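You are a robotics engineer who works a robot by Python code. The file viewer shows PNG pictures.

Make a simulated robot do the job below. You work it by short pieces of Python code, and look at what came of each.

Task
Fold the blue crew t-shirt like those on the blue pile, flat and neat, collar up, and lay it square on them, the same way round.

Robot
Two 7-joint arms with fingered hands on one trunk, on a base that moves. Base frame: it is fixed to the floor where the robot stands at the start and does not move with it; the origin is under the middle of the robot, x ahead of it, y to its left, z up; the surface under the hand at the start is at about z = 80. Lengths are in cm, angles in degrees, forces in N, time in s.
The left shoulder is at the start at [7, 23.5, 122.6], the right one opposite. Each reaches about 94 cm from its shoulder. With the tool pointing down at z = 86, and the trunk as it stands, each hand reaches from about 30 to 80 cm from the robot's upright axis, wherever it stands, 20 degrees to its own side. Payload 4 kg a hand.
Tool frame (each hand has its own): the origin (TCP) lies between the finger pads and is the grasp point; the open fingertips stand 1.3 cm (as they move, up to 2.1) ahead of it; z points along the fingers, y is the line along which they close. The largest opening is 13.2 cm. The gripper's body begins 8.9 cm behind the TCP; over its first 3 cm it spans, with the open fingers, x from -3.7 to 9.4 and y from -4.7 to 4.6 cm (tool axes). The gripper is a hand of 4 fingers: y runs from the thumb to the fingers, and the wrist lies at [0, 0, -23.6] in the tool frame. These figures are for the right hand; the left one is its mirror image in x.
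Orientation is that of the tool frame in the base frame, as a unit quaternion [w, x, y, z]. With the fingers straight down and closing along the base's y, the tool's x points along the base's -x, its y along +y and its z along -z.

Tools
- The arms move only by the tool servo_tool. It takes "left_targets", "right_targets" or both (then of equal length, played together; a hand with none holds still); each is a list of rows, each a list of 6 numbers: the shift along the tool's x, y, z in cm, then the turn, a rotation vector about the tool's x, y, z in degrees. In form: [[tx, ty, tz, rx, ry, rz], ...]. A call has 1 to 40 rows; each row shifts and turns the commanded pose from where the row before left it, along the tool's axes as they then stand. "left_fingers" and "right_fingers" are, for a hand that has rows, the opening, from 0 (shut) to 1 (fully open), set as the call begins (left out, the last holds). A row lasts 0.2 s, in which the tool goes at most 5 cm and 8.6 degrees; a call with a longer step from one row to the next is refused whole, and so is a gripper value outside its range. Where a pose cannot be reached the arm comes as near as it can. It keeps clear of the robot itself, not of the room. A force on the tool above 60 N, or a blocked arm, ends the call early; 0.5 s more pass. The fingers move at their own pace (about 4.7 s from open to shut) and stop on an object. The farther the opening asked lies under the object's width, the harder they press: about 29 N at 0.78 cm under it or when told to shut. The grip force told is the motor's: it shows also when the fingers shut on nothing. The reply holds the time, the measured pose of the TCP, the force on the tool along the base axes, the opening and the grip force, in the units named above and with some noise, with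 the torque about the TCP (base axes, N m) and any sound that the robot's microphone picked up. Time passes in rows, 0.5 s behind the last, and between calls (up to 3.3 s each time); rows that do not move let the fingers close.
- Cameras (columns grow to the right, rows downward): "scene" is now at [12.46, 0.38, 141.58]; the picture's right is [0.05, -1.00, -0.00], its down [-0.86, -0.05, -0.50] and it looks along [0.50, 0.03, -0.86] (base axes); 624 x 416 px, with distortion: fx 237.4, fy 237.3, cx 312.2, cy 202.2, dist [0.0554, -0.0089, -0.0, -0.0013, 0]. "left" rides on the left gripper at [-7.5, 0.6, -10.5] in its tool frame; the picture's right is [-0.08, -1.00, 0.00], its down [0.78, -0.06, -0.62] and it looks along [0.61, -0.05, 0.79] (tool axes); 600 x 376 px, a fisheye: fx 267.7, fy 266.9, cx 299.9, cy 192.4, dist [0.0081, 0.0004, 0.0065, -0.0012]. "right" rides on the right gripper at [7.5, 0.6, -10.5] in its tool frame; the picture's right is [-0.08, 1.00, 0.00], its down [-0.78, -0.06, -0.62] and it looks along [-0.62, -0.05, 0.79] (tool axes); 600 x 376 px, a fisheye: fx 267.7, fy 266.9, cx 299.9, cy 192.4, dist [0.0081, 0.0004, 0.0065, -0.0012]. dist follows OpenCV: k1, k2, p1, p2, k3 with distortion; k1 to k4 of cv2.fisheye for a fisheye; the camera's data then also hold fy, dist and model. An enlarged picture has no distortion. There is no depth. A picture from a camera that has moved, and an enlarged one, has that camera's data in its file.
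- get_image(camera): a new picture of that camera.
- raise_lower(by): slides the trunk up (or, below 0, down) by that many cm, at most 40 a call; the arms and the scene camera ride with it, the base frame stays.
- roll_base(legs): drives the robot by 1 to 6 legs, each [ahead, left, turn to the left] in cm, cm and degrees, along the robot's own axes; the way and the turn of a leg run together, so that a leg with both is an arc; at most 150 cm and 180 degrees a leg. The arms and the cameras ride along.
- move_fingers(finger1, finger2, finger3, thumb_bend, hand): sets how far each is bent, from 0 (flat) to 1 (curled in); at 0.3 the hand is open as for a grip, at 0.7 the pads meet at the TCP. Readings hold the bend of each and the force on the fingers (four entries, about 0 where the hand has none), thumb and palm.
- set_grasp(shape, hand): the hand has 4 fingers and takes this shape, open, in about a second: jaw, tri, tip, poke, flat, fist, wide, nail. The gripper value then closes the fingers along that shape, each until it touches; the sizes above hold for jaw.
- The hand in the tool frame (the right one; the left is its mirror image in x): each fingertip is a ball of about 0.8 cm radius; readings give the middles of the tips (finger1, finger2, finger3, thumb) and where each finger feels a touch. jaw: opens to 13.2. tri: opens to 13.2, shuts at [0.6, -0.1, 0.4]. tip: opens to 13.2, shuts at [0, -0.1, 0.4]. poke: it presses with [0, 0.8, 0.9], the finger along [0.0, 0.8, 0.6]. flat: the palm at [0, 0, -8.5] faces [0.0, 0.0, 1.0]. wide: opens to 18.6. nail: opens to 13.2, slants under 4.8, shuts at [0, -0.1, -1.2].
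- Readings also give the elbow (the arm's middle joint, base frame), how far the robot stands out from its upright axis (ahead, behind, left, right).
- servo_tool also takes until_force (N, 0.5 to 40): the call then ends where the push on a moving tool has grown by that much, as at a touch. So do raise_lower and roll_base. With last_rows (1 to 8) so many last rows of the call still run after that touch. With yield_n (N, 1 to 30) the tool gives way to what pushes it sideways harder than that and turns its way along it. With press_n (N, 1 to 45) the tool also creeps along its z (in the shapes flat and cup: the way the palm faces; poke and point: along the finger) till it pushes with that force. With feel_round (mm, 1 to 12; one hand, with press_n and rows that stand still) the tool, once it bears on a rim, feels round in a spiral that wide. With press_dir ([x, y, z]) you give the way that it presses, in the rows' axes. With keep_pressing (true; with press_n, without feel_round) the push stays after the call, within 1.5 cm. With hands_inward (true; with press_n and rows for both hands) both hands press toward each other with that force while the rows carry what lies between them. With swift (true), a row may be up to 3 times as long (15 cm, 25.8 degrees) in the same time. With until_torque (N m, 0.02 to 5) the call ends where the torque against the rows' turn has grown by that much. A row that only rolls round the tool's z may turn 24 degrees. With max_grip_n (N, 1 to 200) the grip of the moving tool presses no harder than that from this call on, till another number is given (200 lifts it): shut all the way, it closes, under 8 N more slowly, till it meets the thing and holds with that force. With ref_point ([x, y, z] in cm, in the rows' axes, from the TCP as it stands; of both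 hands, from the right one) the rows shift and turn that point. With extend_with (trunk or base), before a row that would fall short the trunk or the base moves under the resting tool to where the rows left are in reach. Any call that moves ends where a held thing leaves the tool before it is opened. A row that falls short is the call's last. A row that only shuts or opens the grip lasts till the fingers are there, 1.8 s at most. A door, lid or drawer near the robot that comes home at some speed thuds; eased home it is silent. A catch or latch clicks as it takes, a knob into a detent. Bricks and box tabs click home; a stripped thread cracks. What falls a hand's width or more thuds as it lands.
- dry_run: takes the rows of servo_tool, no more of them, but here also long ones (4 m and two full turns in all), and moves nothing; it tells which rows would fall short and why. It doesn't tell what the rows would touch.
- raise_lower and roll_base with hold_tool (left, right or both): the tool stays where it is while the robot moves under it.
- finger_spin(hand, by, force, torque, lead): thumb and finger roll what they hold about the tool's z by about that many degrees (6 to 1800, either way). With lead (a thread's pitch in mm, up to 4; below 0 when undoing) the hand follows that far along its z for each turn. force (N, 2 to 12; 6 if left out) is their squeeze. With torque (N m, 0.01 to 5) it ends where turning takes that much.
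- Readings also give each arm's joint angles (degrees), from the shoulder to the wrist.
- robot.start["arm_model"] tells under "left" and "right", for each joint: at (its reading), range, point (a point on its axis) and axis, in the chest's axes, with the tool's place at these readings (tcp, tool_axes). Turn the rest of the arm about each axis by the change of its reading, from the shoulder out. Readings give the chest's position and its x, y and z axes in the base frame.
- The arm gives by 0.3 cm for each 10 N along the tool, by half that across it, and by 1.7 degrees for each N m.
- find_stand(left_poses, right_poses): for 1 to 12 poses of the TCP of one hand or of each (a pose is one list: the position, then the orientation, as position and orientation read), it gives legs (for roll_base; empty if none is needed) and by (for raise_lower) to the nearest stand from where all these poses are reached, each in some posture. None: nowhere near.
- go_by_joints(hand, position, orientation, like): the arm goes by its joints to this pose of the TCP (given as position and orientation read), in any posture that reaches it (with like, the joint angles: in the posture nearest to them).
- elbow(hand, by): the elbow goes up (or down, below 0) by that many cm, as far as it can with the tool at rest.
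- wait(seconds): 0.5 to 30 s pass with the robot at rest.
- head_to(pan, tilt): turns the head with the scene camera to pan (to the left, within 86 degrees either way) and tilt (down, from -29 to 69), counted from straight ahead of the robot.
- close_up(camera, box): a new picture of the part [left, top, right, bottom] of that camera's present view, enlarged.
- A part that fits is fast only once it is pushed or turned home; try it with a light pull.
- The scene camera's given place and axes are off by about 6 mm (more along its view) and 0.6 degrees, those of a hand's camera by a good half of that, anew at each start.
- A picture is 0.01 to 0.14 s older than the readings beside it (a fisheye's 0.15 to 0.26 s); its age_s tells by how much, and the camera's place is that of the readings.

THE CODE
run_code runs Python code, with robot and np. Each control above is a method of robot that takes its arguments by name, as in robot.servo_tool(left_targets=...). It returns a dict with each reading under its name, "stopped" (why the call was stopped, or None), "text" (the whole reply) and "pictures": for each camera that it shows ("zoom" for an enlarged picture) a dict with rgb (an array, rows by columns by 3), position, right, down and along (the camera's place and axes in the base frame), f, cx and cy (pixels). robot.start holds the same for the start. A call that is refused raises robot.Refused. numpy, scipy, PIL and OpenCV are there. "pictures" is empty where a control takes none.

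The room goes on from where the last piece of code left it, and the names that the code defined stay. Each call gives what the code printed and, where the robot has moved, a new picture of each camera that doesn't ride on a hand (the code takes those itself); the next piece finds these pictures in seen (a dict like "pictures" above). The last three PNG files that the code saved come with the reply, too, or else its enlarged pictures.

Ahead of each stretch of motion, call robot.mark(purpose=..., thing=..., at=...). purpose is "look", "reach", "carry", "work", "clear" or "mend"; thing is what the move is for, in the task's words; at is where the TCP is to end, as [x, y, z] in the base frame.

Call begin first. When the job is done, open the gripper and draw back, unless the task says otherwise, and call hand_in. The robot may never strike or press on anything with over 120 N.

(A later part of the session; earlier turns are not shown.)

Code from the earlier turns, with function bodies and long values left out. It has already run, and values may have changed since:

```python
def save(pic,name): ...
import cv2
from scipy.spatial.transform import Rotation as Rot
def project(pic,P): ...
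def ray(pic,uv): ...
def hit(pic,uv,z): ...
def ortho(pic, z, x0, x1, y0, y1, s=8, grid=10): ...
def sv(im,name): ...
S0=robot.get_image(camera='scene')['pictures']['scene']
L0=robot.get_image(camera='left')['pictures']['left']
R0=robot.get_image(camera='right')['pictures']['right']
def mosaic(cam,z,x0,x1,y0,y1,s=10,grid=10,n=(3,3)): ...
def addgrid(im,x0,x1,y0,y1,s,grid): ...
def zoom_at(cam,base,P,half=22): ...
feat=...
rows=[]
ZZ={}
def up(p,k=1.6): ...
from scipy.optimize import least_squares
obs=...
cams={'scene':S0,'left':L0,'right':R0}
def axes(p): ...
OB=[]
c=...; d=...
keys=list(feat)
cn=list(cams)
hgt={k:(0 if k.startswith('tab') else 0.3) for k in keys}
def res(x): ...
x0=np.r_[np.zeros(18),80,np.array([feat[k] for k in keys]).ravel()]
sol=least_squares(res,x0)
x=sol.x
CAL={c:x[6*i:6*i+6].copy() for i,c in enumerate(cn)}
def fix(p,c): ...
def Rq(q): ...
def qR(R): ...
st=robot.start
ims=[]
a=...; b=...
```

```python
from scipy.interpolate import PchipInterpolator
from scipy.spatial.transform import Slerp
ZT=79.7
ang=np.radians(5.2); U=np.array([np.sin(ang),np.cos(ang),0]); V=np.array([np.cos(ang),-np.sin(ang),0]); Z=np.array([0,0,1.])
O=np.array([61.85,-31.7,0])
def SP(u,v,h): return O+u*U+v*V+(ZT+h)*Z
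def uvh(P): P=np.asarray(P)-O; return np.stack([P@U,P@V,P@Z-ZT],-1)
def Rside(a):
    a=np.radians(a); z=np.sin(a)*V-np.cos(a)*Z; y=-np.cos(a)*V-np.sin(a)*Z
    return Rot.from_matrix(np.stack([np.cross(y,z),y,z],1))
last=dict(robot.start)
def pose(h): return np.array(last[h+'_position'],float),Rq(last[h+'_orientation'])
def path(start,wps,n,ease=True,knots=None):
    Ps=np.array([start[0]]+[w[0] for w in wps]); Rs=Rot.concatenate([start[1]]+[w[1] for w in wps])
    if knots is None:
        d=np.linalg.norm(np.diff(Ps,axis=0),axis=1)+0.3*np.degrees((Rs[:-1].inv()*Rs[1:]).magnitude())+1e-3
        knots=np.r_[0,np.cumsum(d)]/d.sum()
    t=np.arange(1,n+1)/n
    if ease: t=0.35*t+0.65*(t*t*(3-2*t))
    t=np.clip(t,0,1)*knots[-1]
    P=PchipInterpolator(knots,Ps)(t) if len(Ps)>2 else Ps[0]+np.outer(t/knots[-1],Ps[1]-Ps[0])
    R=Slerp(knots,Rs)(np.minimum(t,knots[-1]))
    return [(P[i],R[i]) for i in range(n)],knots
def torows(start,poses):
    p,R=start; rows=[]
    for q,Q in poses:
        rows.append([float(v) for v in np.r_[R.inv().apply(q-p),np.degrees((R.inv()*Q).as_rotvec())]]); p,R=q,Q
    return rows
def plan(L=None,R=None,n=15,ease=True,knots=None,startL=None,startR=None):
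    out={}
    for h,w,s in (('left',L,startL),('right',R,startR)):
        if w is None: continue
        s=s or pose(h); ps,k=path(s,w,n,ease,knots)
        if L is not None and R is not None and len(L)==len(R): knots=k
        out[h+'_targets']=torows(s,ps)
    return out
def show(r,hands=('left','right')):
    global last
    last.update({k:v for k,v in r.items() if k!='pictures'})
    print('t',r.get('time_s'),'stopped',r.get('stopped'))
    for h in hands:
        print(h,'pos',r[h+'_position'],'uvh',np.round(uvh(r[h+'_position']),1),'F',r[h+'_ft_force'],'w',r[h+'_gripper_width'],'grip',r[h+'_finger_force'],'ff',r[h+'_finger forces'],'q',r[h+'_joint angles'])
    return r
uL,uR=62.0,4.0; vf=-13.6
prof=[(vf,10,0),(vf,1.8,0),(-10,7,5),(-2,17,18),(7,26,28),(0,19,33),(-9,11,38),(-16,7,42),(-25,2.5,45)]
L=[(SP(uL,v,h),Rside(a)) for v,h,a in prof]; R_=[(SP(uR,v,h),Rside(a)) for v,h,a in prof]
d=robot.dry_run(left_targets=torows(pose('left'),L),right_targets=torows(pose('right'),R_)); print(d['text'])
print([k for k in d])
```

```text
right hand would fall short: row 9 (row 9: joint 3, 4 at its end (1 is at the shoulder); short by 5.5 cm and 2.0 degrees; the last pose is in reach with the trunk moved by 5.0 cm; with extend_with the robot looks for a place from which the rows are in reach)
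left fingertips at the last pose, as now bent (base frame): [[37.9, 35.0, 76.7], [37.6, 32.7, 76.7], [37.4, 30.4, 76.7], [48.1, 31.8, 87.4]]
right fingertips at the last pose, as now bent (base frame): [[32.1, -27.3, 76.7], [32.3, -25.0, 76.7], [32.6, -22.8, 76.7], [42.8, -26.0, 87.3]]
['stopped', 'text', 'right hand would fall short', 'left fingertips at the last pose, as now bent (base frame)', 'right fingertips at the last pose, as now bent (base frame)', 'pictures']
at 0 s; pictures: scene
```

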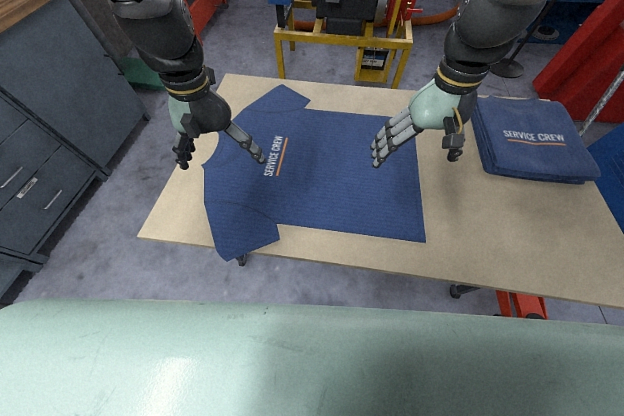

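```python
AM=robot.start['arm_model']
def fk(h,q):
    m=AM[h]; R=np.eye(3); t=np.zeros(3); el=None
    for i in range(7):
        a=np.array(m['axis'][i]); a=a/np.linalg.norm(a); p=np.array(m['point'][i])
        if i==3: el=R@p+t
        Ri=Rot.from_rotvec(a*np.radians(q[i]-m['at'][i])).as_matrix()
        t=R@(p-Ri@p)+t; R=R@Ri
    return R@np.array(m['tcp'])+t, Rot.from_matrix(R@np.array(m['tool_axes']).T), el
def ik(h,P,R,chest=(0.39,0.01,122.63),head=0,q0=None):
    Rb=Rot.from_euler('z',head,degrees=True); p=Rb.inv().apply(np.array(P)-chest); Rr=Rb.inv()*R
    lo,hi=np.array(AM[h]['range']).T; q0=np.array(q0 if q0 is not None else last[h+'_joint angles'],float); mid=(lo+hi)/2
    def f(q):
        a,B,_=fk(h,q); return np.r_[a-p,0.3*np.degrees((Rr.inv()*B).as_rotvec()),0.15*((q-mid)/(hi-lo)*2)**3,0.0005*(q-q0)]
    s=least_squares(f,np.clip(q0,lo+1,hi-1),bounds=(lo+.5,hi-.5)); e=f(s.x)
    return np.round(s.x),round(float(np.linalg.norm(e[:6])),2)
for vend,aend in ((-24,30),(-23,35),(-22,40)):
    prof=[(vf,10,0),(vf,1.8,0),(-10,7,5),(-2,17,18),(8,26,28),(1,19,30),(-8,11,aend),(-15,7,aend),(vend,2.5,aend),(vend-3,4,aend-10),(vend,12,10)]
    L=[(SP(uL,v,h),Rside(a)) for v,h,a in prof]; R_=[(SP(uR,v,h),Rside(a)) for v,h,a in prof]
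    d=robot.dry_run(left_targets=torows(pose('left'),L),right_targets=torows(pose('right'),R_)); print(vend,aend,d['text'].split('left fingertips')[0])
for (v,h,a),l,r in zip(prof,L,R_): print((v,h,a),ik('left',*l),ik('right',*r))
print('fold 2')
for cx,cz in ((0,122),(8,115),(12,112)):
    for v,h,a in ((4,1.8,0),(-18,24,0),(3,2.5,-15),(3,2.5,-30)):
        print(cx,cz,(v,h,a),ik('left',SP(uL,v,h),Rside(a),(cx,0,cz)),ik('right',SP(uR,v,h),Rside(a),(cx,0,cz)))
```

```text
-24 30 right hand would fall short: row 10, 11 (row 10: joint 4 at its end (1 is at the shoulder); short by 3.0 cm and 9.0 degrees; another posture of the arm reaches the last pose; with extend_with the robot looks for a place from which the rows are in reach)

-23 35 right hand would fall short: row 10, 11 (row 10: joint 4 at its end (1 is at the shoulder); short by 2.6 cm and 7.0 degrees; another posture of the arm reaches the last pose; with extend_with the robot looks for a place from which the rows are in reach)

-22 40 right hand would fall short: row 10, 11 (row 10: joint 4 at its end (1 is at the shoulder); short by 3.1 cm and 9.0 degrees; another posture of the arm reaches the last pose; with extend_with the robot looks for a place from which the rows are in reach)

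(-13.6, 10, 0) (array([ 110.,   46., -124.,   98.,  -69.,   11.,  -46.]), 0.0) (array([ 112.,   46., -124.,  112.,  -68.,    8.,  -23.]), 0.0)
(-13.6, 1.8, 0) (array([  96.,   46., -118.,   92.,  -66.,    3.,  -49.]), 0.0) (array([  97.,   46., -119.,  106.,  -66.,   -1.,  -27.]), 0.0)
(-10, 7, 5) (array([ 102.,   46., -118.,   93.,  -67.,    4.,  -49.]), 0.0) (array([ 105.,   46., -120.,  107.,  -67.,    0.,  -26.]), 0.0)
(-2, 17, 18) (array([ 110.,   45., -115.,   89.,  -66.,    3.,  -51.]), 0.0) (array([ 115.,   46., -119.,  104.,  -67.,   -1.,  -28.]), 0.0)
(8, 26, 28) (array([ 112.,   37., -111.,   71.,  -64.,    5.,  -59.]), 0.0) (array([ 119.,   40., -116.,   88.,  -66.,   -0.,  -37.]), 0.0)
(1, 19, 30) (array([ 104.,   51., -105.,   94.,  -62.,  -10.,  -53.]), 0.0) (array([ 112.,   50., -113.,  108.,  -65.,  -15.,  -29.]), 0.0)
(-8, 11, 40) (array([ 75.,  70., -86., 118., -49., -34., -61.]), 0.0) (array([  90.,   61., -104.,  129.,  -63.,  -46.,  -26.]), 0.0)
(-15, 7, 40) (array([ 60.,  78., -83., 127., -38., -40., -68.]), 0.0) (array([  78.,   65., -102.,  137.,  -62.,  -58.,  -25.]), 0.0)
(-22, 2.5, 40) (array([ 45.,  85., -85., 133., -14., -44., -84.]), 0.0) (array([ 42.,  74., -97., 142.,  12., -71., -95.]), 0.01)
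(-25, 4, 30) (array([ 57.,  85., -85., 136., -45., -39., -62.]), 0.0) (array([ 62.,  62., -89., 143., -83., -55.,  -6.]), 1.3)
(-22, 12, 10) (array([ 113.,   66., -118.,  125.,  -73.,   -4.,  -38.]), 0.0) (array([ 117.,   56., -123.,  138.,  -71.,   -7.,   -6.]), 0.0)
fold 2
0 122 (4, 1.8, 0) (array([  88.,    7., -146.,   25.,  -55.,   48.,  -61.]), 0.02) (array([  93.,   23., -123.,   54.,  -66.,   20.,  -50.]), 0.0)
0 122 (-18, 24, 0) (array([ 137.,   47., -133.,  108.,  -75.,   27.,  -43.]), 0.0) (array([ 139.,   47., -128.,  122.,  -74.,   27.,  -17.]), 0.0)
0 122 (3, 2.5, -15) (array([  88.,    6., -146.,   23.,  -64.,   51.,  -67.]), 3.46) (array([  89.,    6., -146.,   27.,  -70.,   55.,  -59.]), 0.94)
0 122 (3, 2.5, -30) (array([  89.,    6., -146.,   25.,  -68.,   52.,  -69.]), 7.46) (array([  90.,    7., -146.,   29.,  -72.,   58.,  -61.]), 4.91)
8 115 (4, 1.8, 0) (array([ 104.,   30., -125.,   70.,  -68.,   21.,  -56.]), 0.0) (array([ 108.,   37., -125.,   87.,  -67.,   16.,  -36.]), 0.0)
8 115 (-18, 24, 0) (array([ 155.,   52., -136.,  121.,  -81.,   36.,  -39.]), 0.0) (array([ 154.,   52., -125.,  134.,  -80.,   39.,  -11.]), 0.0)
8 115 (3, 2.5, -15) (array([ 101.,   11., -146.,   44.,  -75.,   53.,  -69.]), 0.01) (array([ 109.,   24., -137.,   70.,  -70.,   40.,  -44.]), 0.0)
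8 115 (3, 2.5, -30) (array([  98.,    8., -146.,   37.,  -83.,   55.,  -77.]), 3.8) (array([ 101.,   11., -146.,   46.,  -83.,   60.,  -65.]), 1.47)
12 112 (4, 1.8, 0) (array([ 111.,   36., -126.,   84.,  -69.,   19.,  -50.]), 0.0) (array([ 114.,   41., -126.,   98.,  -68.,   15.,  -31.]), 0.0)
12 112 (-18, 24, 0) (array([ 166.,   53., -138.,  127.,  -83.,   42.,  -38.]), 0.0) (array([ 161.,   55., -121.,  138.,  -83.,   47.,   -9.]), 0.0)
12 112 (3, 2.5, -15) (array([ 111.,   20., -142.,   66.,  -72.,   44.,  -58.]), 0.0) (array([ 115.,   30., -136.,   84.,  -70.,   37.,  -38.]), 0.0)
12 112 (3, 2.5, -30) (array([ 105.,   12., -146.,   51.,  -83.,   55.,  -73.]), 2.44) (array([ 107.,   15., -146.,   59.,  -83.,   60.,  -61.]), 0.2)
at 0 s; pictures: scene
```

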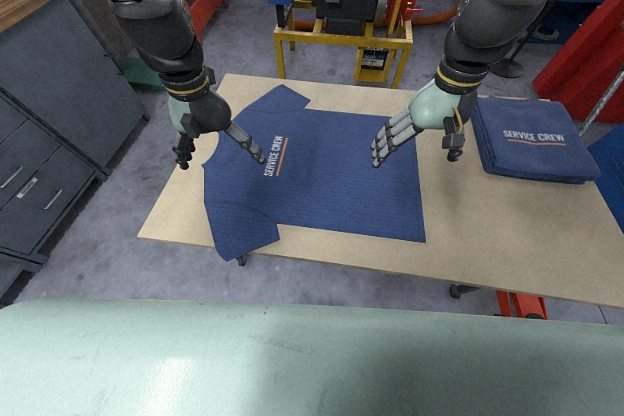

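```python
robot.mark(purpose='reach',thing='blue crew t-shirt, near fold line at shoulder and hem',at=[float(v) for v in SP(uL,vf,2)])
kw=plan(L=[(SP(uL,vf,7),Rside(0))],R=[(SP(uR,vf,7),Rside(0))],n=16)
r=show(robot.servo_tool(left_fingers=0.5,right_fingers=0.5,**kw))
print(r['left_fingertips'],r['right_fingertips'],r['chest position'])
def pics():
    return {c:robot.get_image(camera=c)['pictures'][c] for c in ('scene','left','right')}
P1=pics()
def markpts(p,pts,k=1.5):
    im=np.ascontiguousarray(up(p,k))
    for P,col in pts:
        uv,z=project(p,np.atleast_2d(P))
        for (a,b),zz in zip(uv,z):
            if zz>0: cv2.circle(im,(int(a*k),int(b*k)),3,col,-1)
    return im
pts=[(np.array([SP(u,v,0.3) for u,v in ((0,-24.85),(0,-13.6),(0,0),(41.1,-24.85),(64.1,-20.9),(70,-7.6),(66.8,-13.6))]),(255,0,0)),(np.array([SP(uL,vf,0.3),SP(uR,vf,0.3)]),(0,255,0))]
sv(np.vstack([markpts(P1['left'],pts),markpts(P1['right'],pts)]),'a.png')
```

```text
t 4.3 stopped None
left pos [53.87, 31.29, 86.78] uvh [ 62.  -13.7   7.1] F [0.0, -0.5, -0.1] w 6.48 grip 0.1 ff [0.0, 0.0, 0.0, 0.0, 0.0, 0.0] q [108.4, 46.2, -126.0, 98.2, -65.8, 9.1, -45.2]
right pos [48.59, -26.56, 86.74] uvh [  3.9 -13.7   7. ] F [0.1, -0.3, 0.1] w 6.64 grip 0.1 ff [0.0, 0.1, 0.0, 0.0, 0.0, 0.0] q [109.7, 45.9, -125.8, 111.3, -65.6, 5.1, -22.4]
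[[-2.36, 3.99, 0.54], [-0.04, 3.91, 0.51], [2.31, 3.95, 0.54], [-0.01, -4.18, 0.43]] [[2.34, 4.13, 0.55], [0.03, 4.13, 0.5], [-2.31, 4.11, 0.45], [-0.03, -4.37, 0.35]] [0.45, -0.0, 122.63]
at 4 s; pictures: scene, a.png
```

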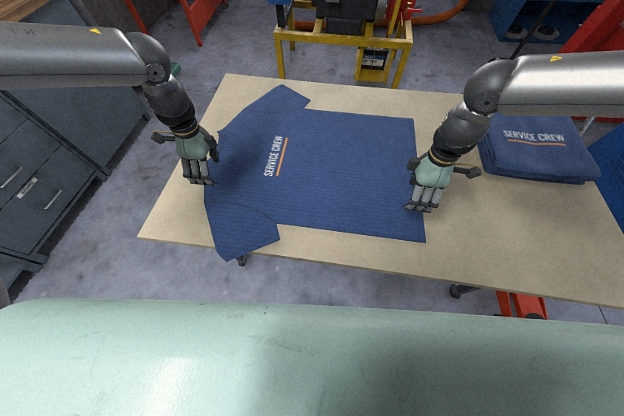

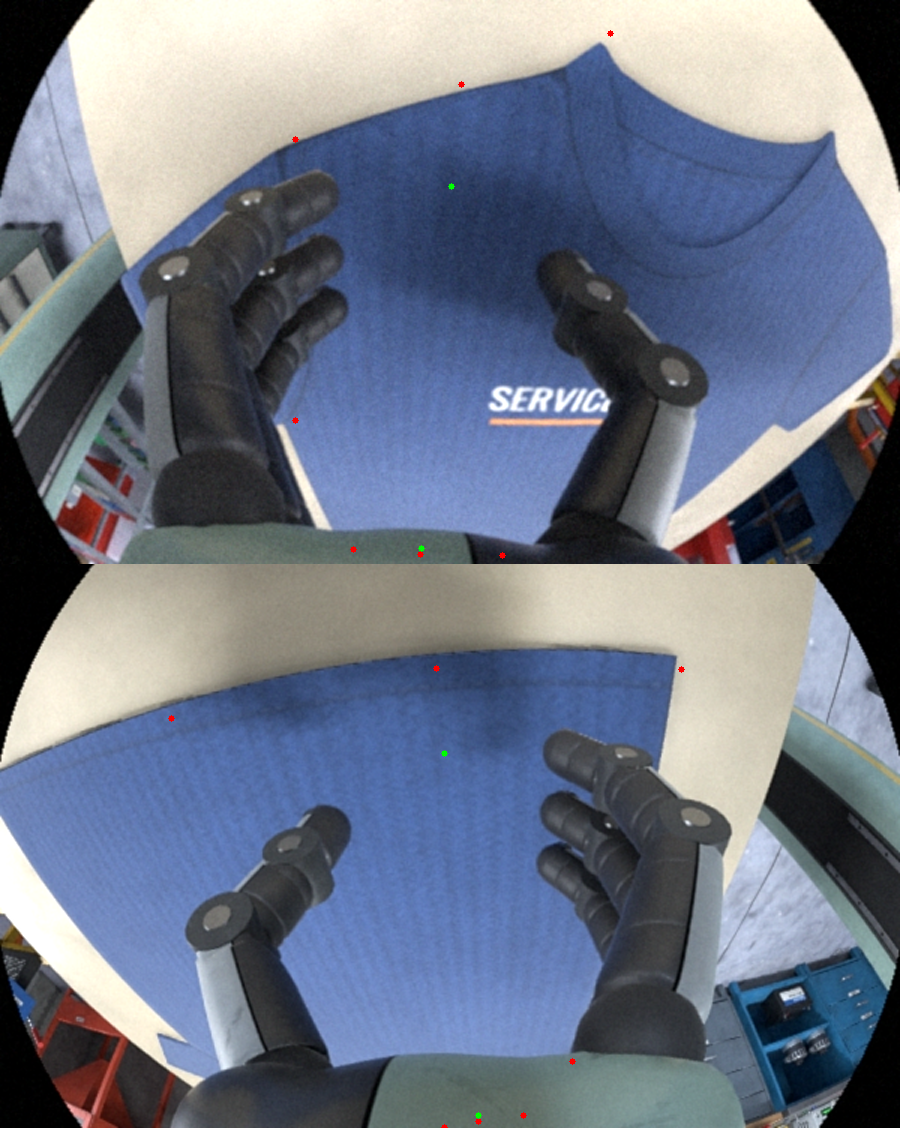

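```python
pl,pr=P1['left'],P1['right']
print('left',np.round(uvh(hit(pl,np.array([[602,43],[833,131],[280,147],[566,68],[284,425]])/1.5,ZT+.3)),1))
print('right',np.round(uvh(hit(pr,np.array([[676,656-564],[436,653-564],[172,704-564],[20,760-564],[657,830-564]])/1.5,ZT+.3)),1))
a=robot.close_up(camera='right',box=[200,30,340,110])['pictures']['zoom']; sv(up(a,1.5),'a.png')
b=robot.close_up(camera='left',box=[360,20,570,200])['pictures']['zoom']; sv(up(b,1.5),'b.png')
```

```text
left [[ 69.5  -7.9   0.3]
 [ 69.3   7.9   0.3]
 [ 63.7 -21.7   0.3]
 [ 68.1  -9.3   0.3]
 [ 40.2 -26.2   0.3]]
right [[ -0.6 -24.5   0.3]
 [ -0.7 -13.6   0.3]
 [ -0.7  -0.3   0.3]
 [ -0.8  15.8   0.3]
 [  9.2 -25.2   0.3]]
at 4 s; pictures: a.png, b.png
```

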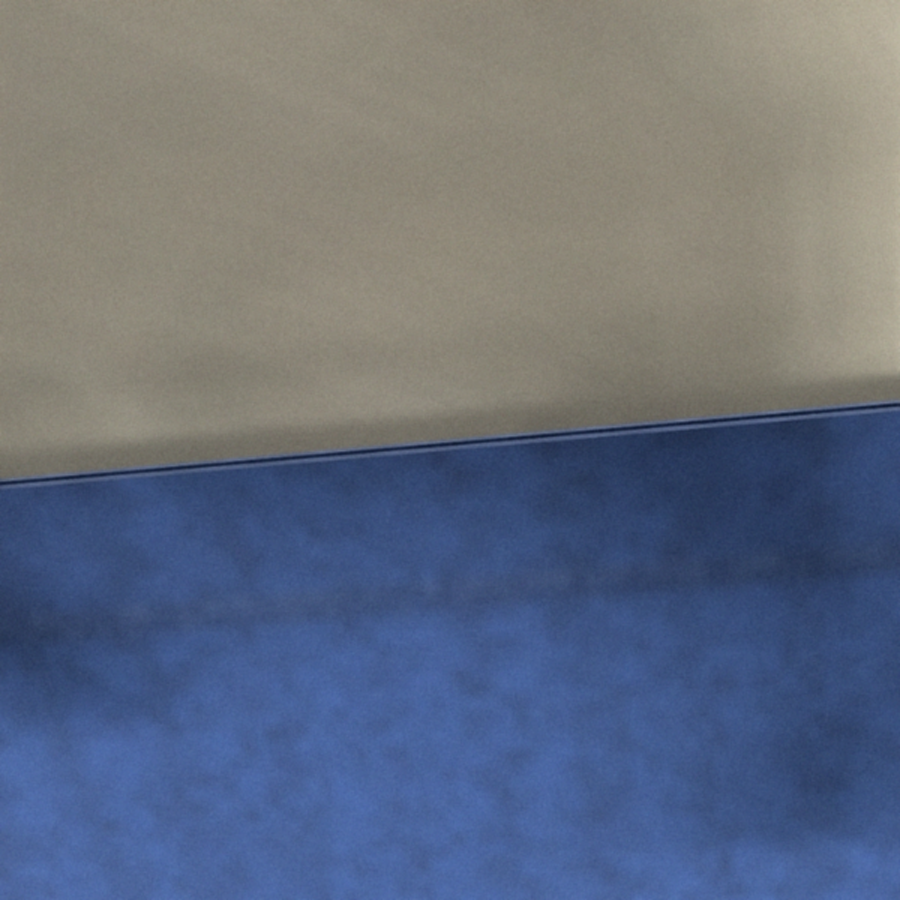

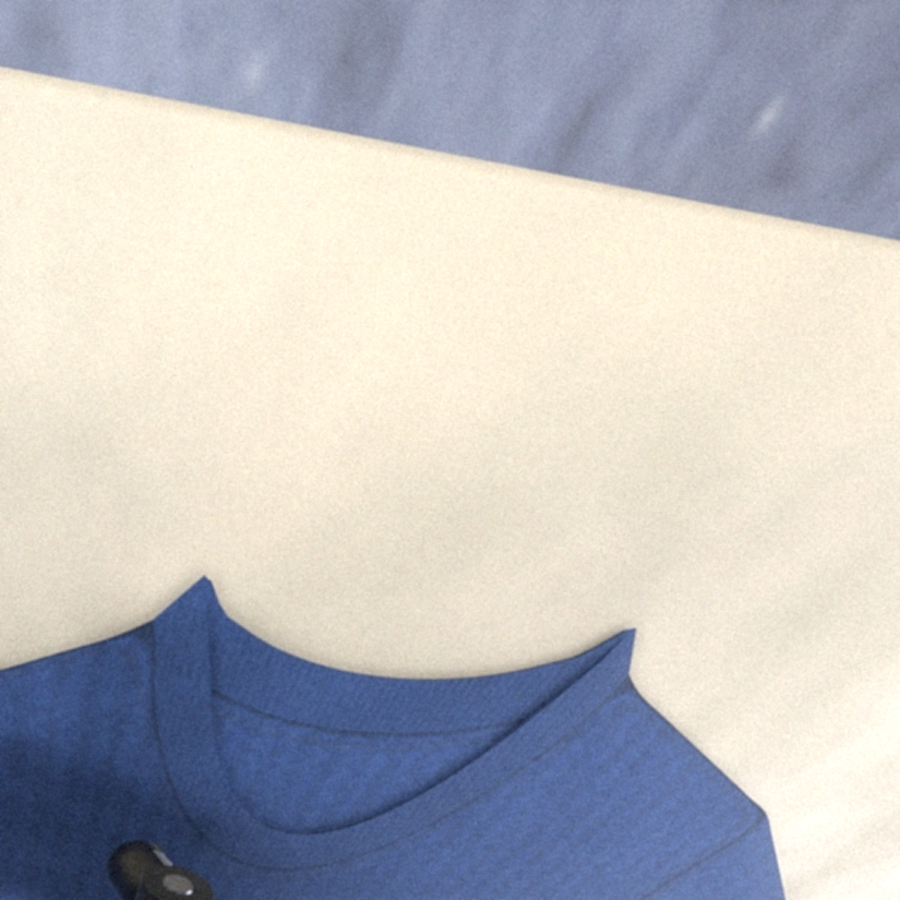

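```python
uL,uR=61.7,3.3
kw=plan(L=[(SP(uL,-13.7,2.3),Rside(0))],R=[(SP(uR,-13.4,2.3),Rside(0))],n=5)
r=show(robot.servo_tool(**kw))
Z0=[[0,0,0,0,0,0]]
r=show(robot.servo_tool(left_targets=Z0*6,right_targets=Z0*6,press_n=7))
print(r['text'])
P2=pics(); sv(np.vstack([up(P2['left'],1.5),up(P2['right'],1.5)]),'a.png')
```

```text
t 5.7 stopped None
left pos [53.82, 30.94, 81.89] uvh [ 61.7 -13.7   2.2] F [-0.1, -0.3, 0.0] w 6.48 grip 0.2 ff [0.0, 0.0, 0.1, 0.1, 0.0, 0.0] q [102.3, 44.7, -126.5, 95.5, -61.4, 6.0, -45.6]
right pos [48.83, -27.16, 82.02] uvh [  3.3 -13.4   2.3] F [0.5, -0.2, 0.2] w 6.64 grip 0.0 ff [0.0, 0.1, 0.0, 0.1, 0.0, 0.0] q [103.8, 45.7, -127.1, 108.0, -61.1, 1.0, -25.3]
t 7.1 stopped None
left pos [53.88, 30.91, 81.71] uvh [ 61.6 -13.6   2. ] F [0.0, 0.4, 6.9] w 6.56 grip 0.0 ff [0.1, 0.0, 0.0, 0.0, 0.1, 0.0] q [101.9, 44.3, -126.5, 94.6, -61.3, 6.4, -45.9]
right pos [48.82, -27.15, 81.45] uvh [  3.4 -13.4   1.8] F [0.3, -0.7, 7.1] w 6.62 grip 0.0 ff [0.0, 0.0, 0.1, 0.0, 0.0, 0.0] q [102.9, 45.2, -127.1, 107.1, -60.6, 0.9, -25.7]
time_s: 7.1
left_position: [53.88, 30.91, 81.71]
left_orientation: [-0.002, -0.675, 0.738, 0.001]
left_ft_force: [0.0, 0.4, 6.9]
left_mean force: [-0.33, 0.12, 5.13]
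left_torque: [0.01, 0.19, -0.01]
left_gripper_width: 6.56
left_finger_force: 0.0
left_shape: jaw
left_bend: [0.5, 0.5, 0.5, 0.5]
left_finger forces: [0.1, 0.0, 0.0, 0.0, 0.1, 0.0]
left_fingertips: [[-2.36, 4.1, 0.51], [-0.01, 4.12, 0.52], [2.26, 4.14, 0.51], [-0.01, -4.18, 0.43]]
left_joint angles: [101.9, 44.3, -126.5, 94.6, -61.3, 6.4, -45.9]
left_elbow: [33.51, 45.99, 126.31]
right_position: [48.82, -27.15, 81.45]
right_orientation: [0.001, -0.674, 0.739, 0.002]
right_ft_force: [0.3, -0.7, 7.1]
right_mean force: [0.33, -0.3, 3.82]
right_torque: [-0.03, 0.23, 0.01]
right_gripper_width: 6.62
right_finger_force: 0.0
right_shape: jaw
right_bend: [0.5, 0.5, 0.5, 0.5]
right_finger forces: [0.0, 0.0, 0.1, 0.0, 0.0, 0.0]
right_fingertips: [[2.34, 4.13, 0.55], [0.03, 4.13, 0.5], [-2.31, 4.11, 0.45], [-0.03, -4.37, 0.35]]
right_joint angles: [102.9, 45.2, -127.1, 107.1, -60.6, 0.9, -25.7]
right_elbow: [33.01, -46.51, 126.7]
left joints allow a turn about the tool's z of: [130.0, -220.0]
right joints allow a turn about the tool's z of: [200.0, -150.0]
trunk travel left (down, up): [-70.6, 23.4]
robot x, y, heading: [-0.31, -0.19, -0.0]
stands out: [62.0, 29.0, 54.0, 55.0]
chest position: [0.33, 0.0, 122.64]
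chest axes: [[1.0, -0.0001, -0.0027], [0.0001, 1.0, 0.0], [0.0027, 0.0, 1.0]]
head pan, tilt: [3.0, 59.5]
at 7 s; pictures: scene, a.png
```

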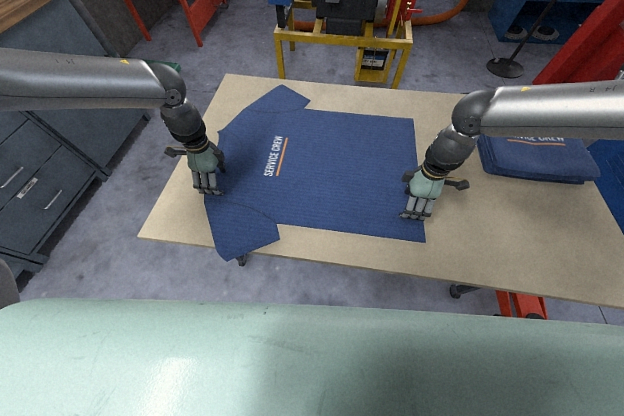

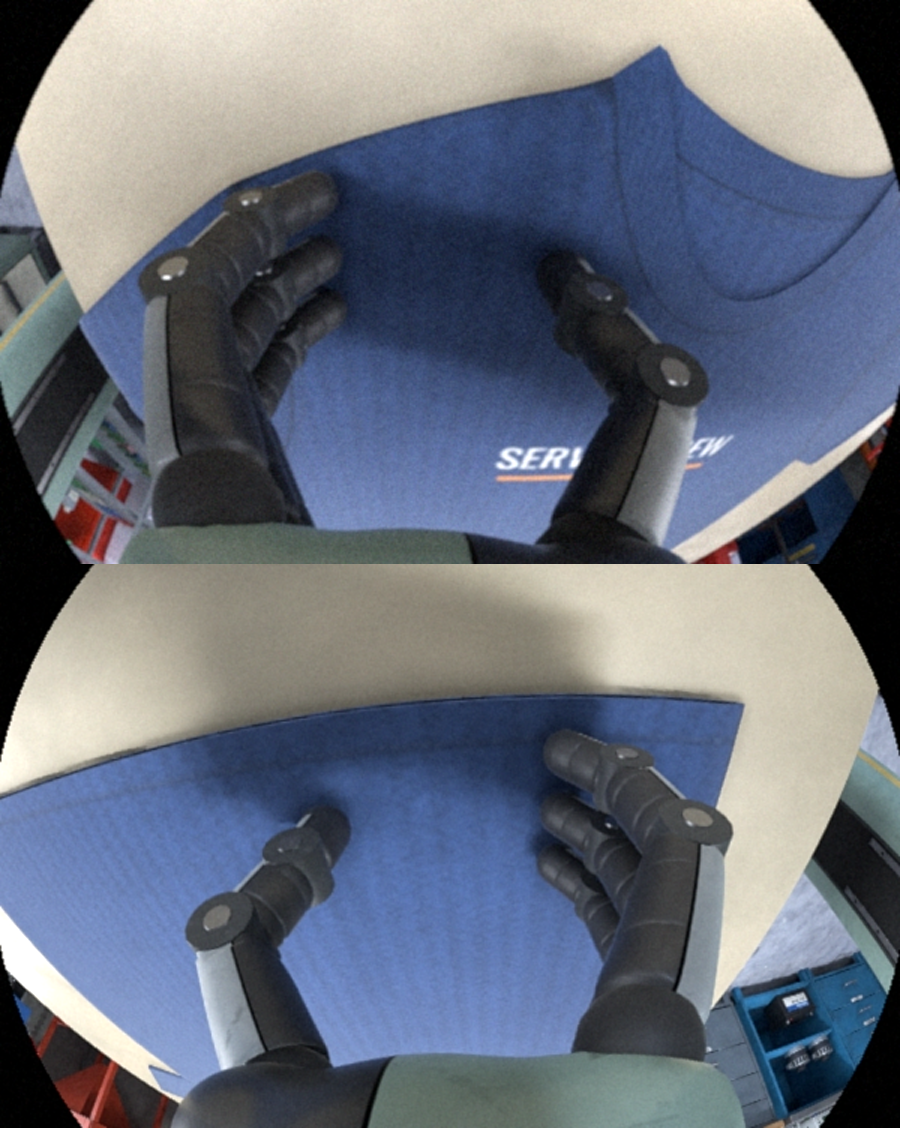

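```python
rows=[[0,0,0,-0.6,0,0]]*2+Z0*12
r=show(robot.servo_tool(left_targets=rows,right_targets=rows,left_fingers=0,right_fingers=0,press_n=8))
print(r['left_torque'],r['right_torque'],r['left_fingertips'],r['right_fingertips'])
P3=pics(); sv(np.vstack([up(P3['left'],1.5),up(P3['right'],1.5)]),'a.png')
b=robot.close_up(camera='right',box=[200,60,400,220])['pictures']['zoom']; sv(up(b,1.5),'b.png')
```

```text
t 10.4 stopped None
left pos [53.87, 30.87, 81.81] uvh [ 61.6 -13.6   2.1] F [-0.6, -0.2, 9.1] w 0.24 grip 0.1 ff [0.0, 0.1, 0.1, 0.1, 0.1, 0.0] q [101.8, 44.1, -126.4, 94.1, -61.4, 6.9, -46.1]
right pos [48.8, -27.09, 81.52] uvh [  3.4 -13.4   1.8] F [-1.6, 0.7, 8.8] w 0.38 grip 0.4 ff [0.0, 0.1, 0.0, 0.0, 0.1, 0.0] q [102.8, 44.8, -126.9, 106.4, -61.0, 1.6, -25.9]
[-0.03, -0.16, -0.01] [0.0, 0.06, 0.01] [[-2.28, 0.22, 0.46], [0.05, 0.56, 0.53], [2.3, 0.59, 0.58], [0.04, -1.67, 0.48]] [[2.29, 0.55, 0.53], [-0.06, 0.34, 0.55], [-2.34, 0.09, 0.6], [0.04, -2.03, 0.48]]
at 11 s; pictures: scene, a.png, b.png
```

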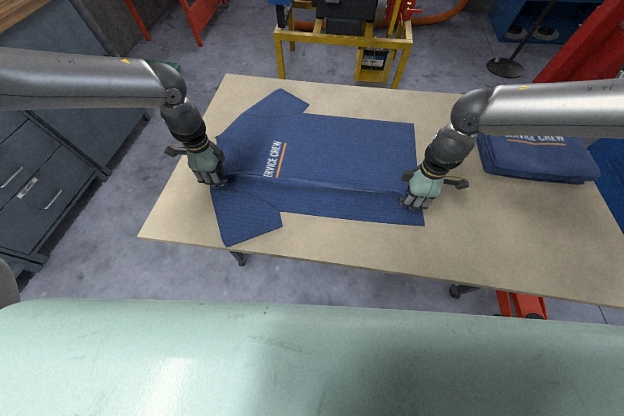

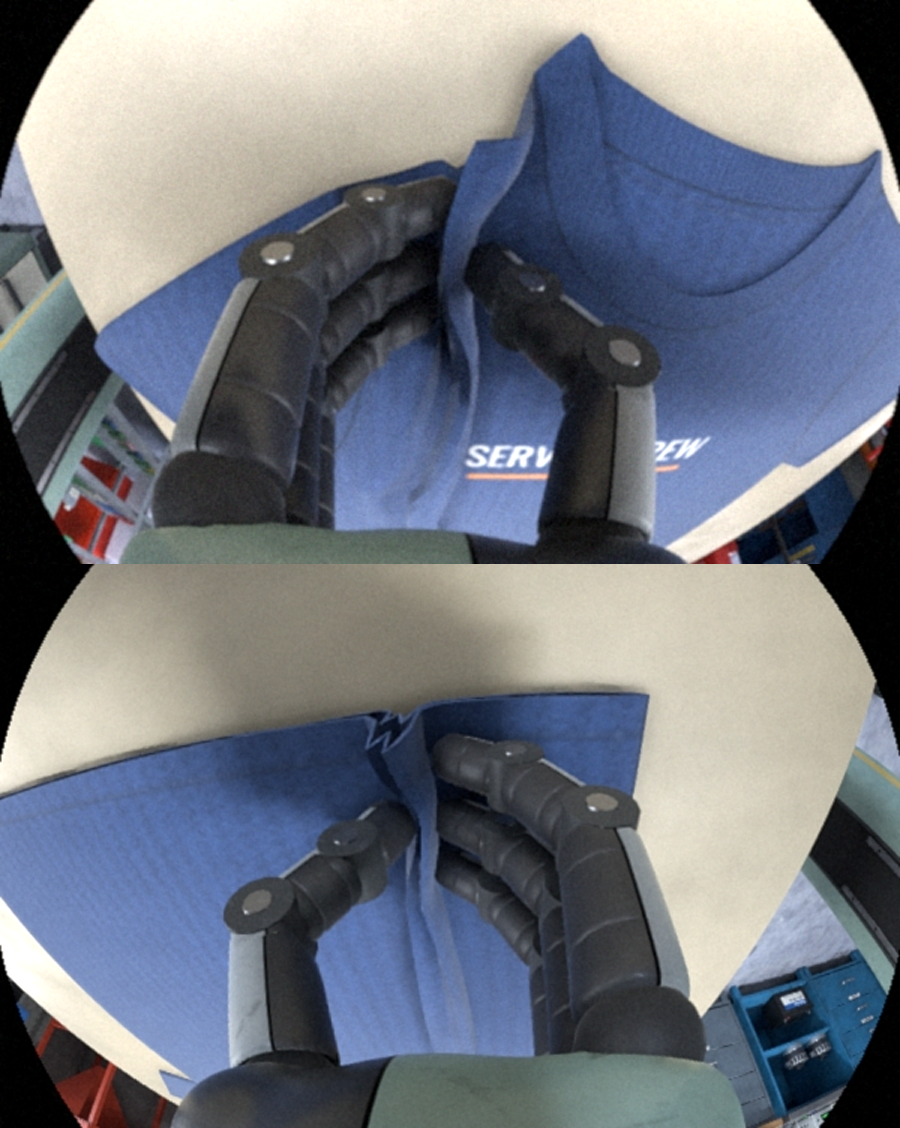

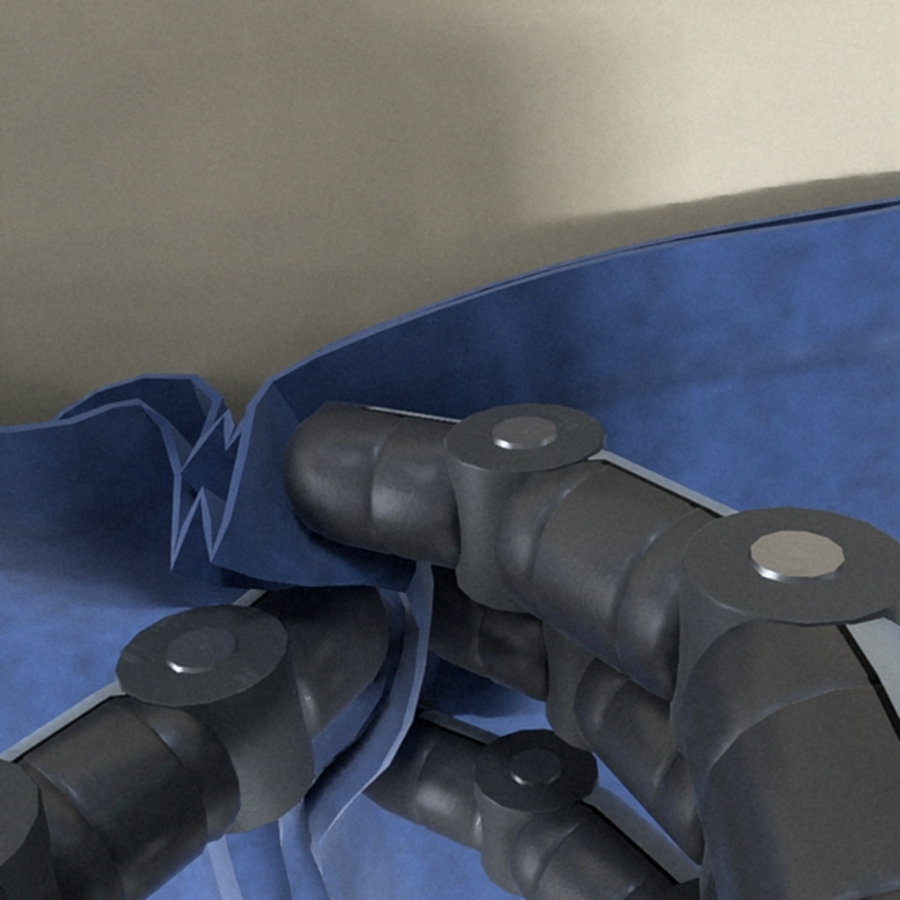

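```python
g=robot.get_image(camera='right'); print(g['text'][:1500])
b=robot.close_up(camera='right',box=[225,80,305,150])['pictures']['zoom']; sv(up(b,1.5),'b.png')
b=robot.close_up(camera='left',box=[260,50,400,210])['pictures']['zoom']; sv(up(b,1.5),'a.png')
b=robot.close_up(camera='scene',box=[180,120,460,260])['pictures']['zoom']; sv(up(b,1.8),'c.png')
```

```text
taken
at 12 s; pictures: b.png, a.png, c.png
```

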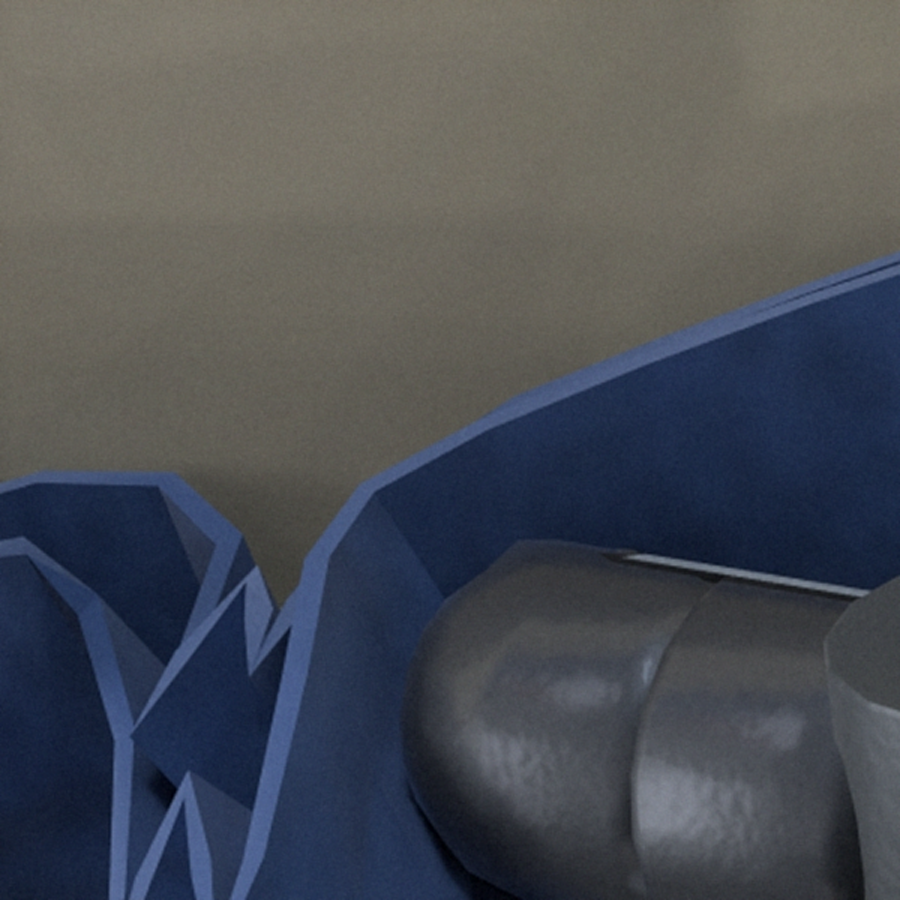

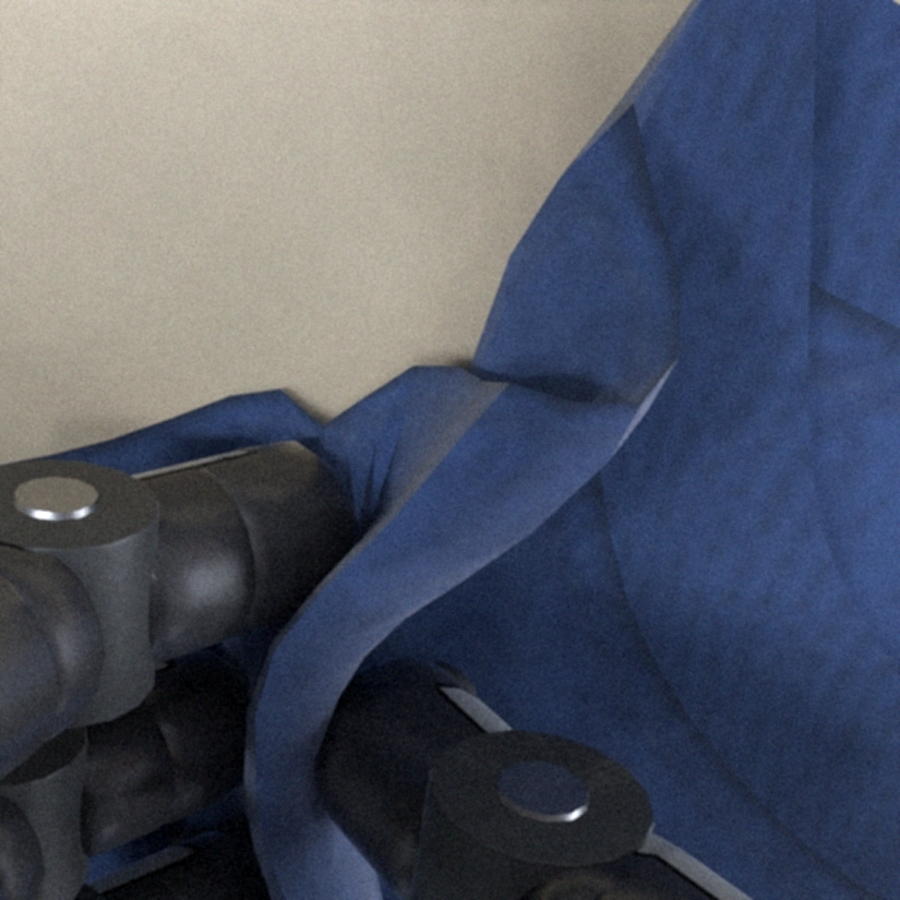

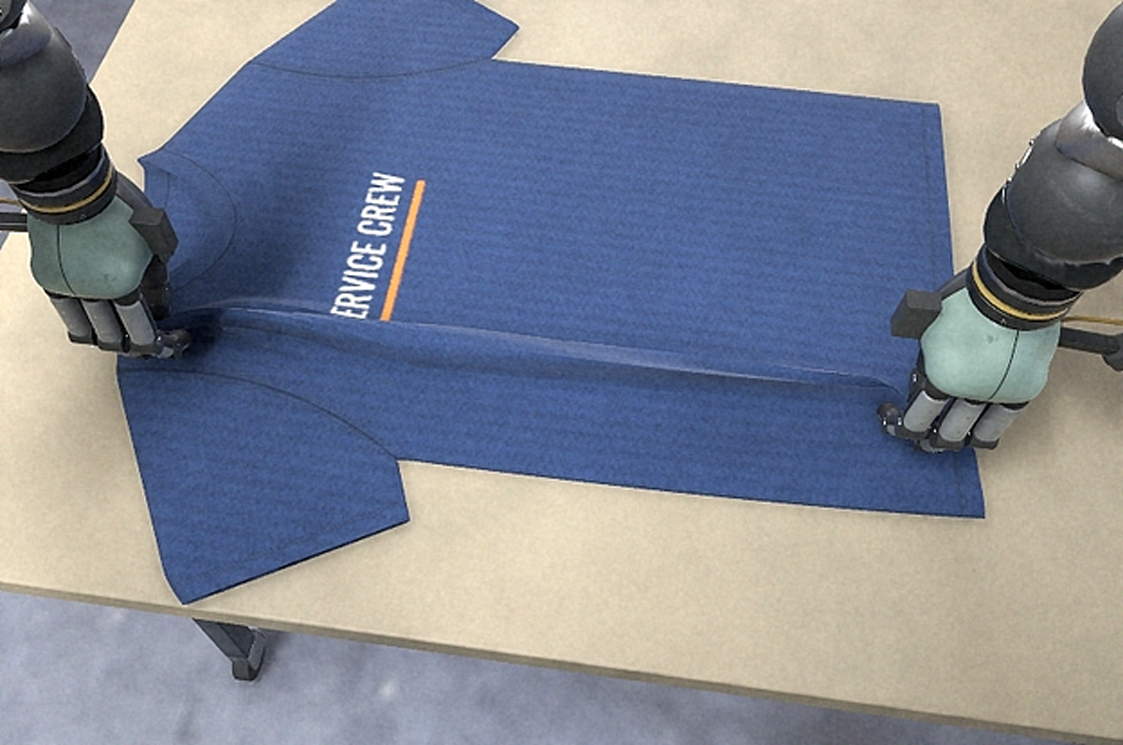

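```python
robot.mark(purpose='work',thing='blue crew t-shirt, fold the near side under',at=[float(v) for v in SP(uL,-22,2.8)])
kw=plan(L=[(SP(uL+0.1,-13.2,4),Rside(0)),(SP(uL+0.2,-11,9),Rside(5))],R=[(SP(uR-0.1,-13,4),Rside(0)),(SP(uR-0.2,-10.8,9),Rside(5))],n=8)
r=show(robot.servo_tool(**kw))
def look(k=1.5):
    P=pics(); sv(np.vstack([up(P['left'],k),up(P['right'],k)]),'a.png'); return P
def zs(cam,box,name,k=1.5):
    b=robot.close_up(camera=cam,box=box)['pictures']['zoom']; sv(up(b,k),name); return b
P4=look(); zs('right',[170,40,430,260],'b.png'); zs('scene',[160,90,480,270],'c.png',1.8);
```

```text
t 13.6 stopped None
left pos [56.57, 30.96, 88.16] uvh [ 61.9 -10.9   8.5] F [-0.3, -2.5, -0.6] w 0.03 grip 29.0 ff [0.0, 0.0, 0.1, 0.0, 0.0, 0.0] q [108.3, 46.1, -123.6, 96.8, -65.5, 6.8, -46.2]
right pos [51.48, -27.62, 88.28] uvh [  3.1 -10.7   8.6] F [0.2, 2.3, -0.3] w 0.11 grip 29.0 ff [0.0, 0.0, 0.0, 0.1, 0.0, 0.1] q [110.2, 47.9, -123.6, 109.8, -66.1, 2.5, -25.5]
at 14 s; pictures: scene, a.png, b.png, c.png
```

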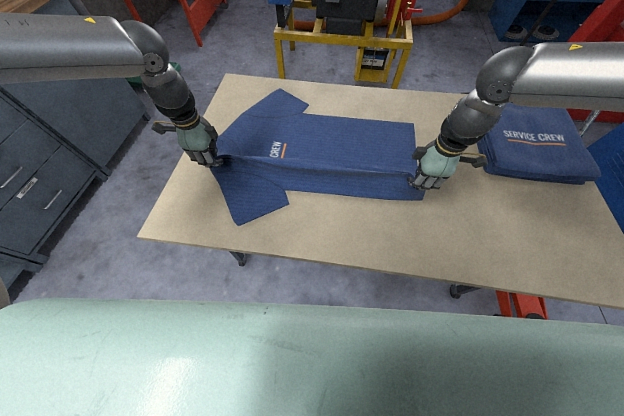

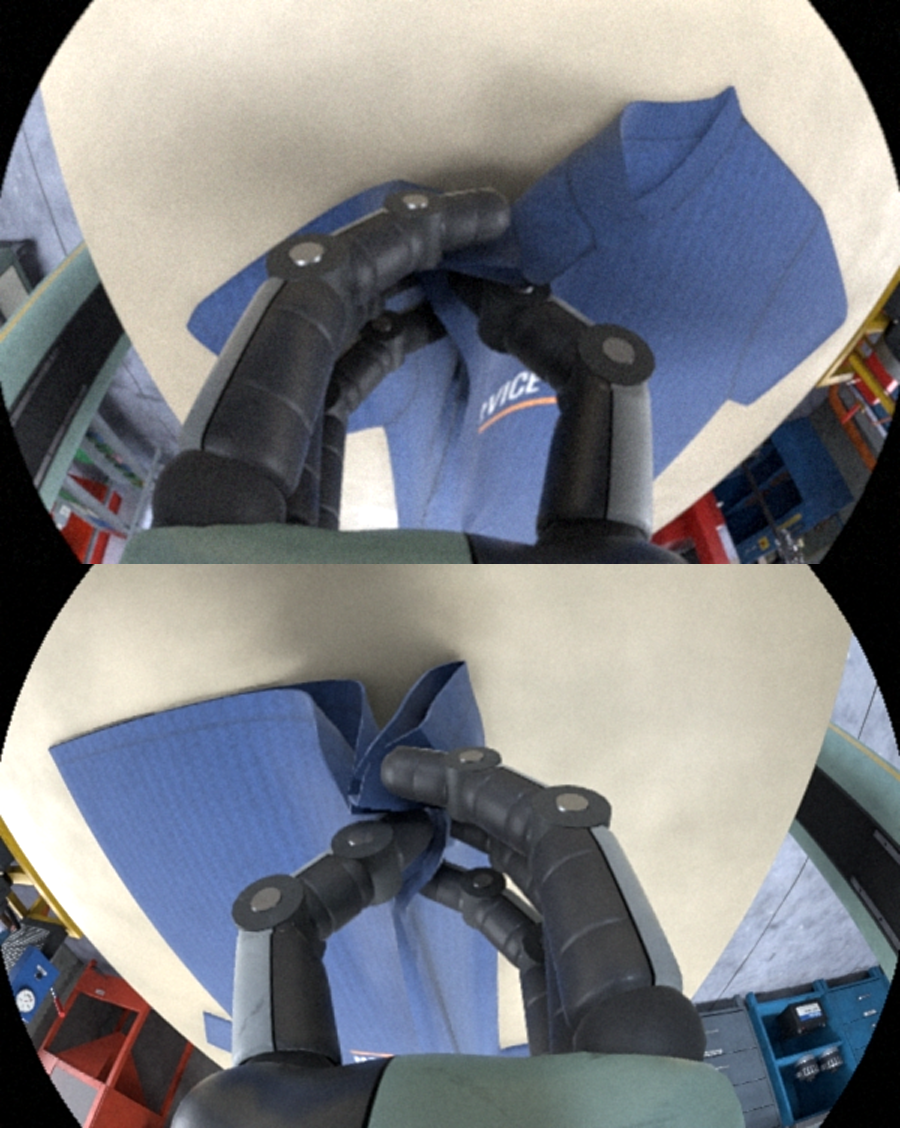

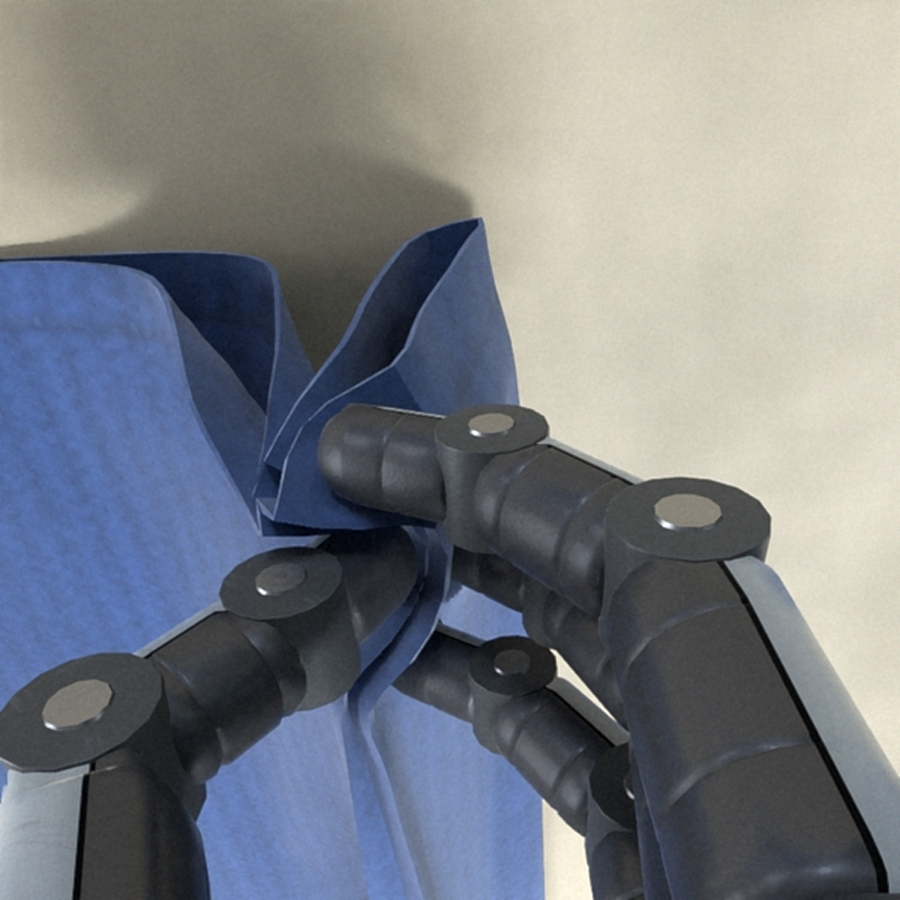

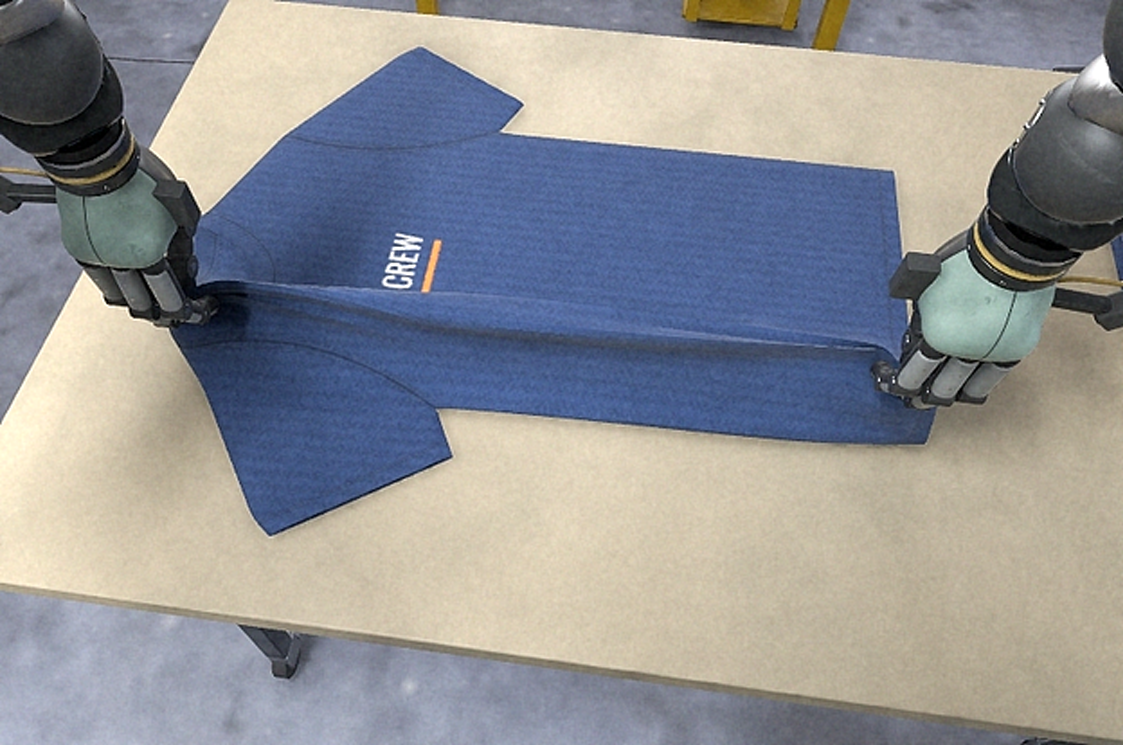

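```python
uL1,uR1=61.9,3.1
def both(prof,uL=None,uR=None):
    uL=uL1 if uL is None else uL; uR=uR1 if uR is None else uR
    return dict(L=[(SP(uL,v,h),Rside(a)) for v,h,a in prof],R=[(SP(uR,v,h),Rside(a)) for v,h,a in prof])
kw=plan(**both([(-3,18,14),(7,26.5,22)]),n=14)
r=show(robot.servo_tool(**kw))
P5=look(); zs('scene',[160,50,480,240],'c.png',1.8);
```

```text
t 17.1 stopped None
left pos [74.46, 29.42, 106.1] uvh [62.   7.  26.4] F [-0.7, -1.8, -1.2] w 0.03 grip 28.7 ff [0.1, 0.0, 0.1, 0.0, 0.0, 0.1] q [117.2, 32.1, -119.8, 67.3, -65.4, 16.0, -57.6]
right pos [69.0, -29.2, 106.24] uvh [ 3.1  6.9 26.5] F [0.2, 2.1, -0.5] w 0.11 grip 29.3 ff [0.1, 0.0, 0.1, 0.0, 0.1, 0.0] q [122.2, 38.0, -119.9, 85.2, -68.6, 8.4, -38.2]
at 18 s; pictures: scene, a.png, c.png
```

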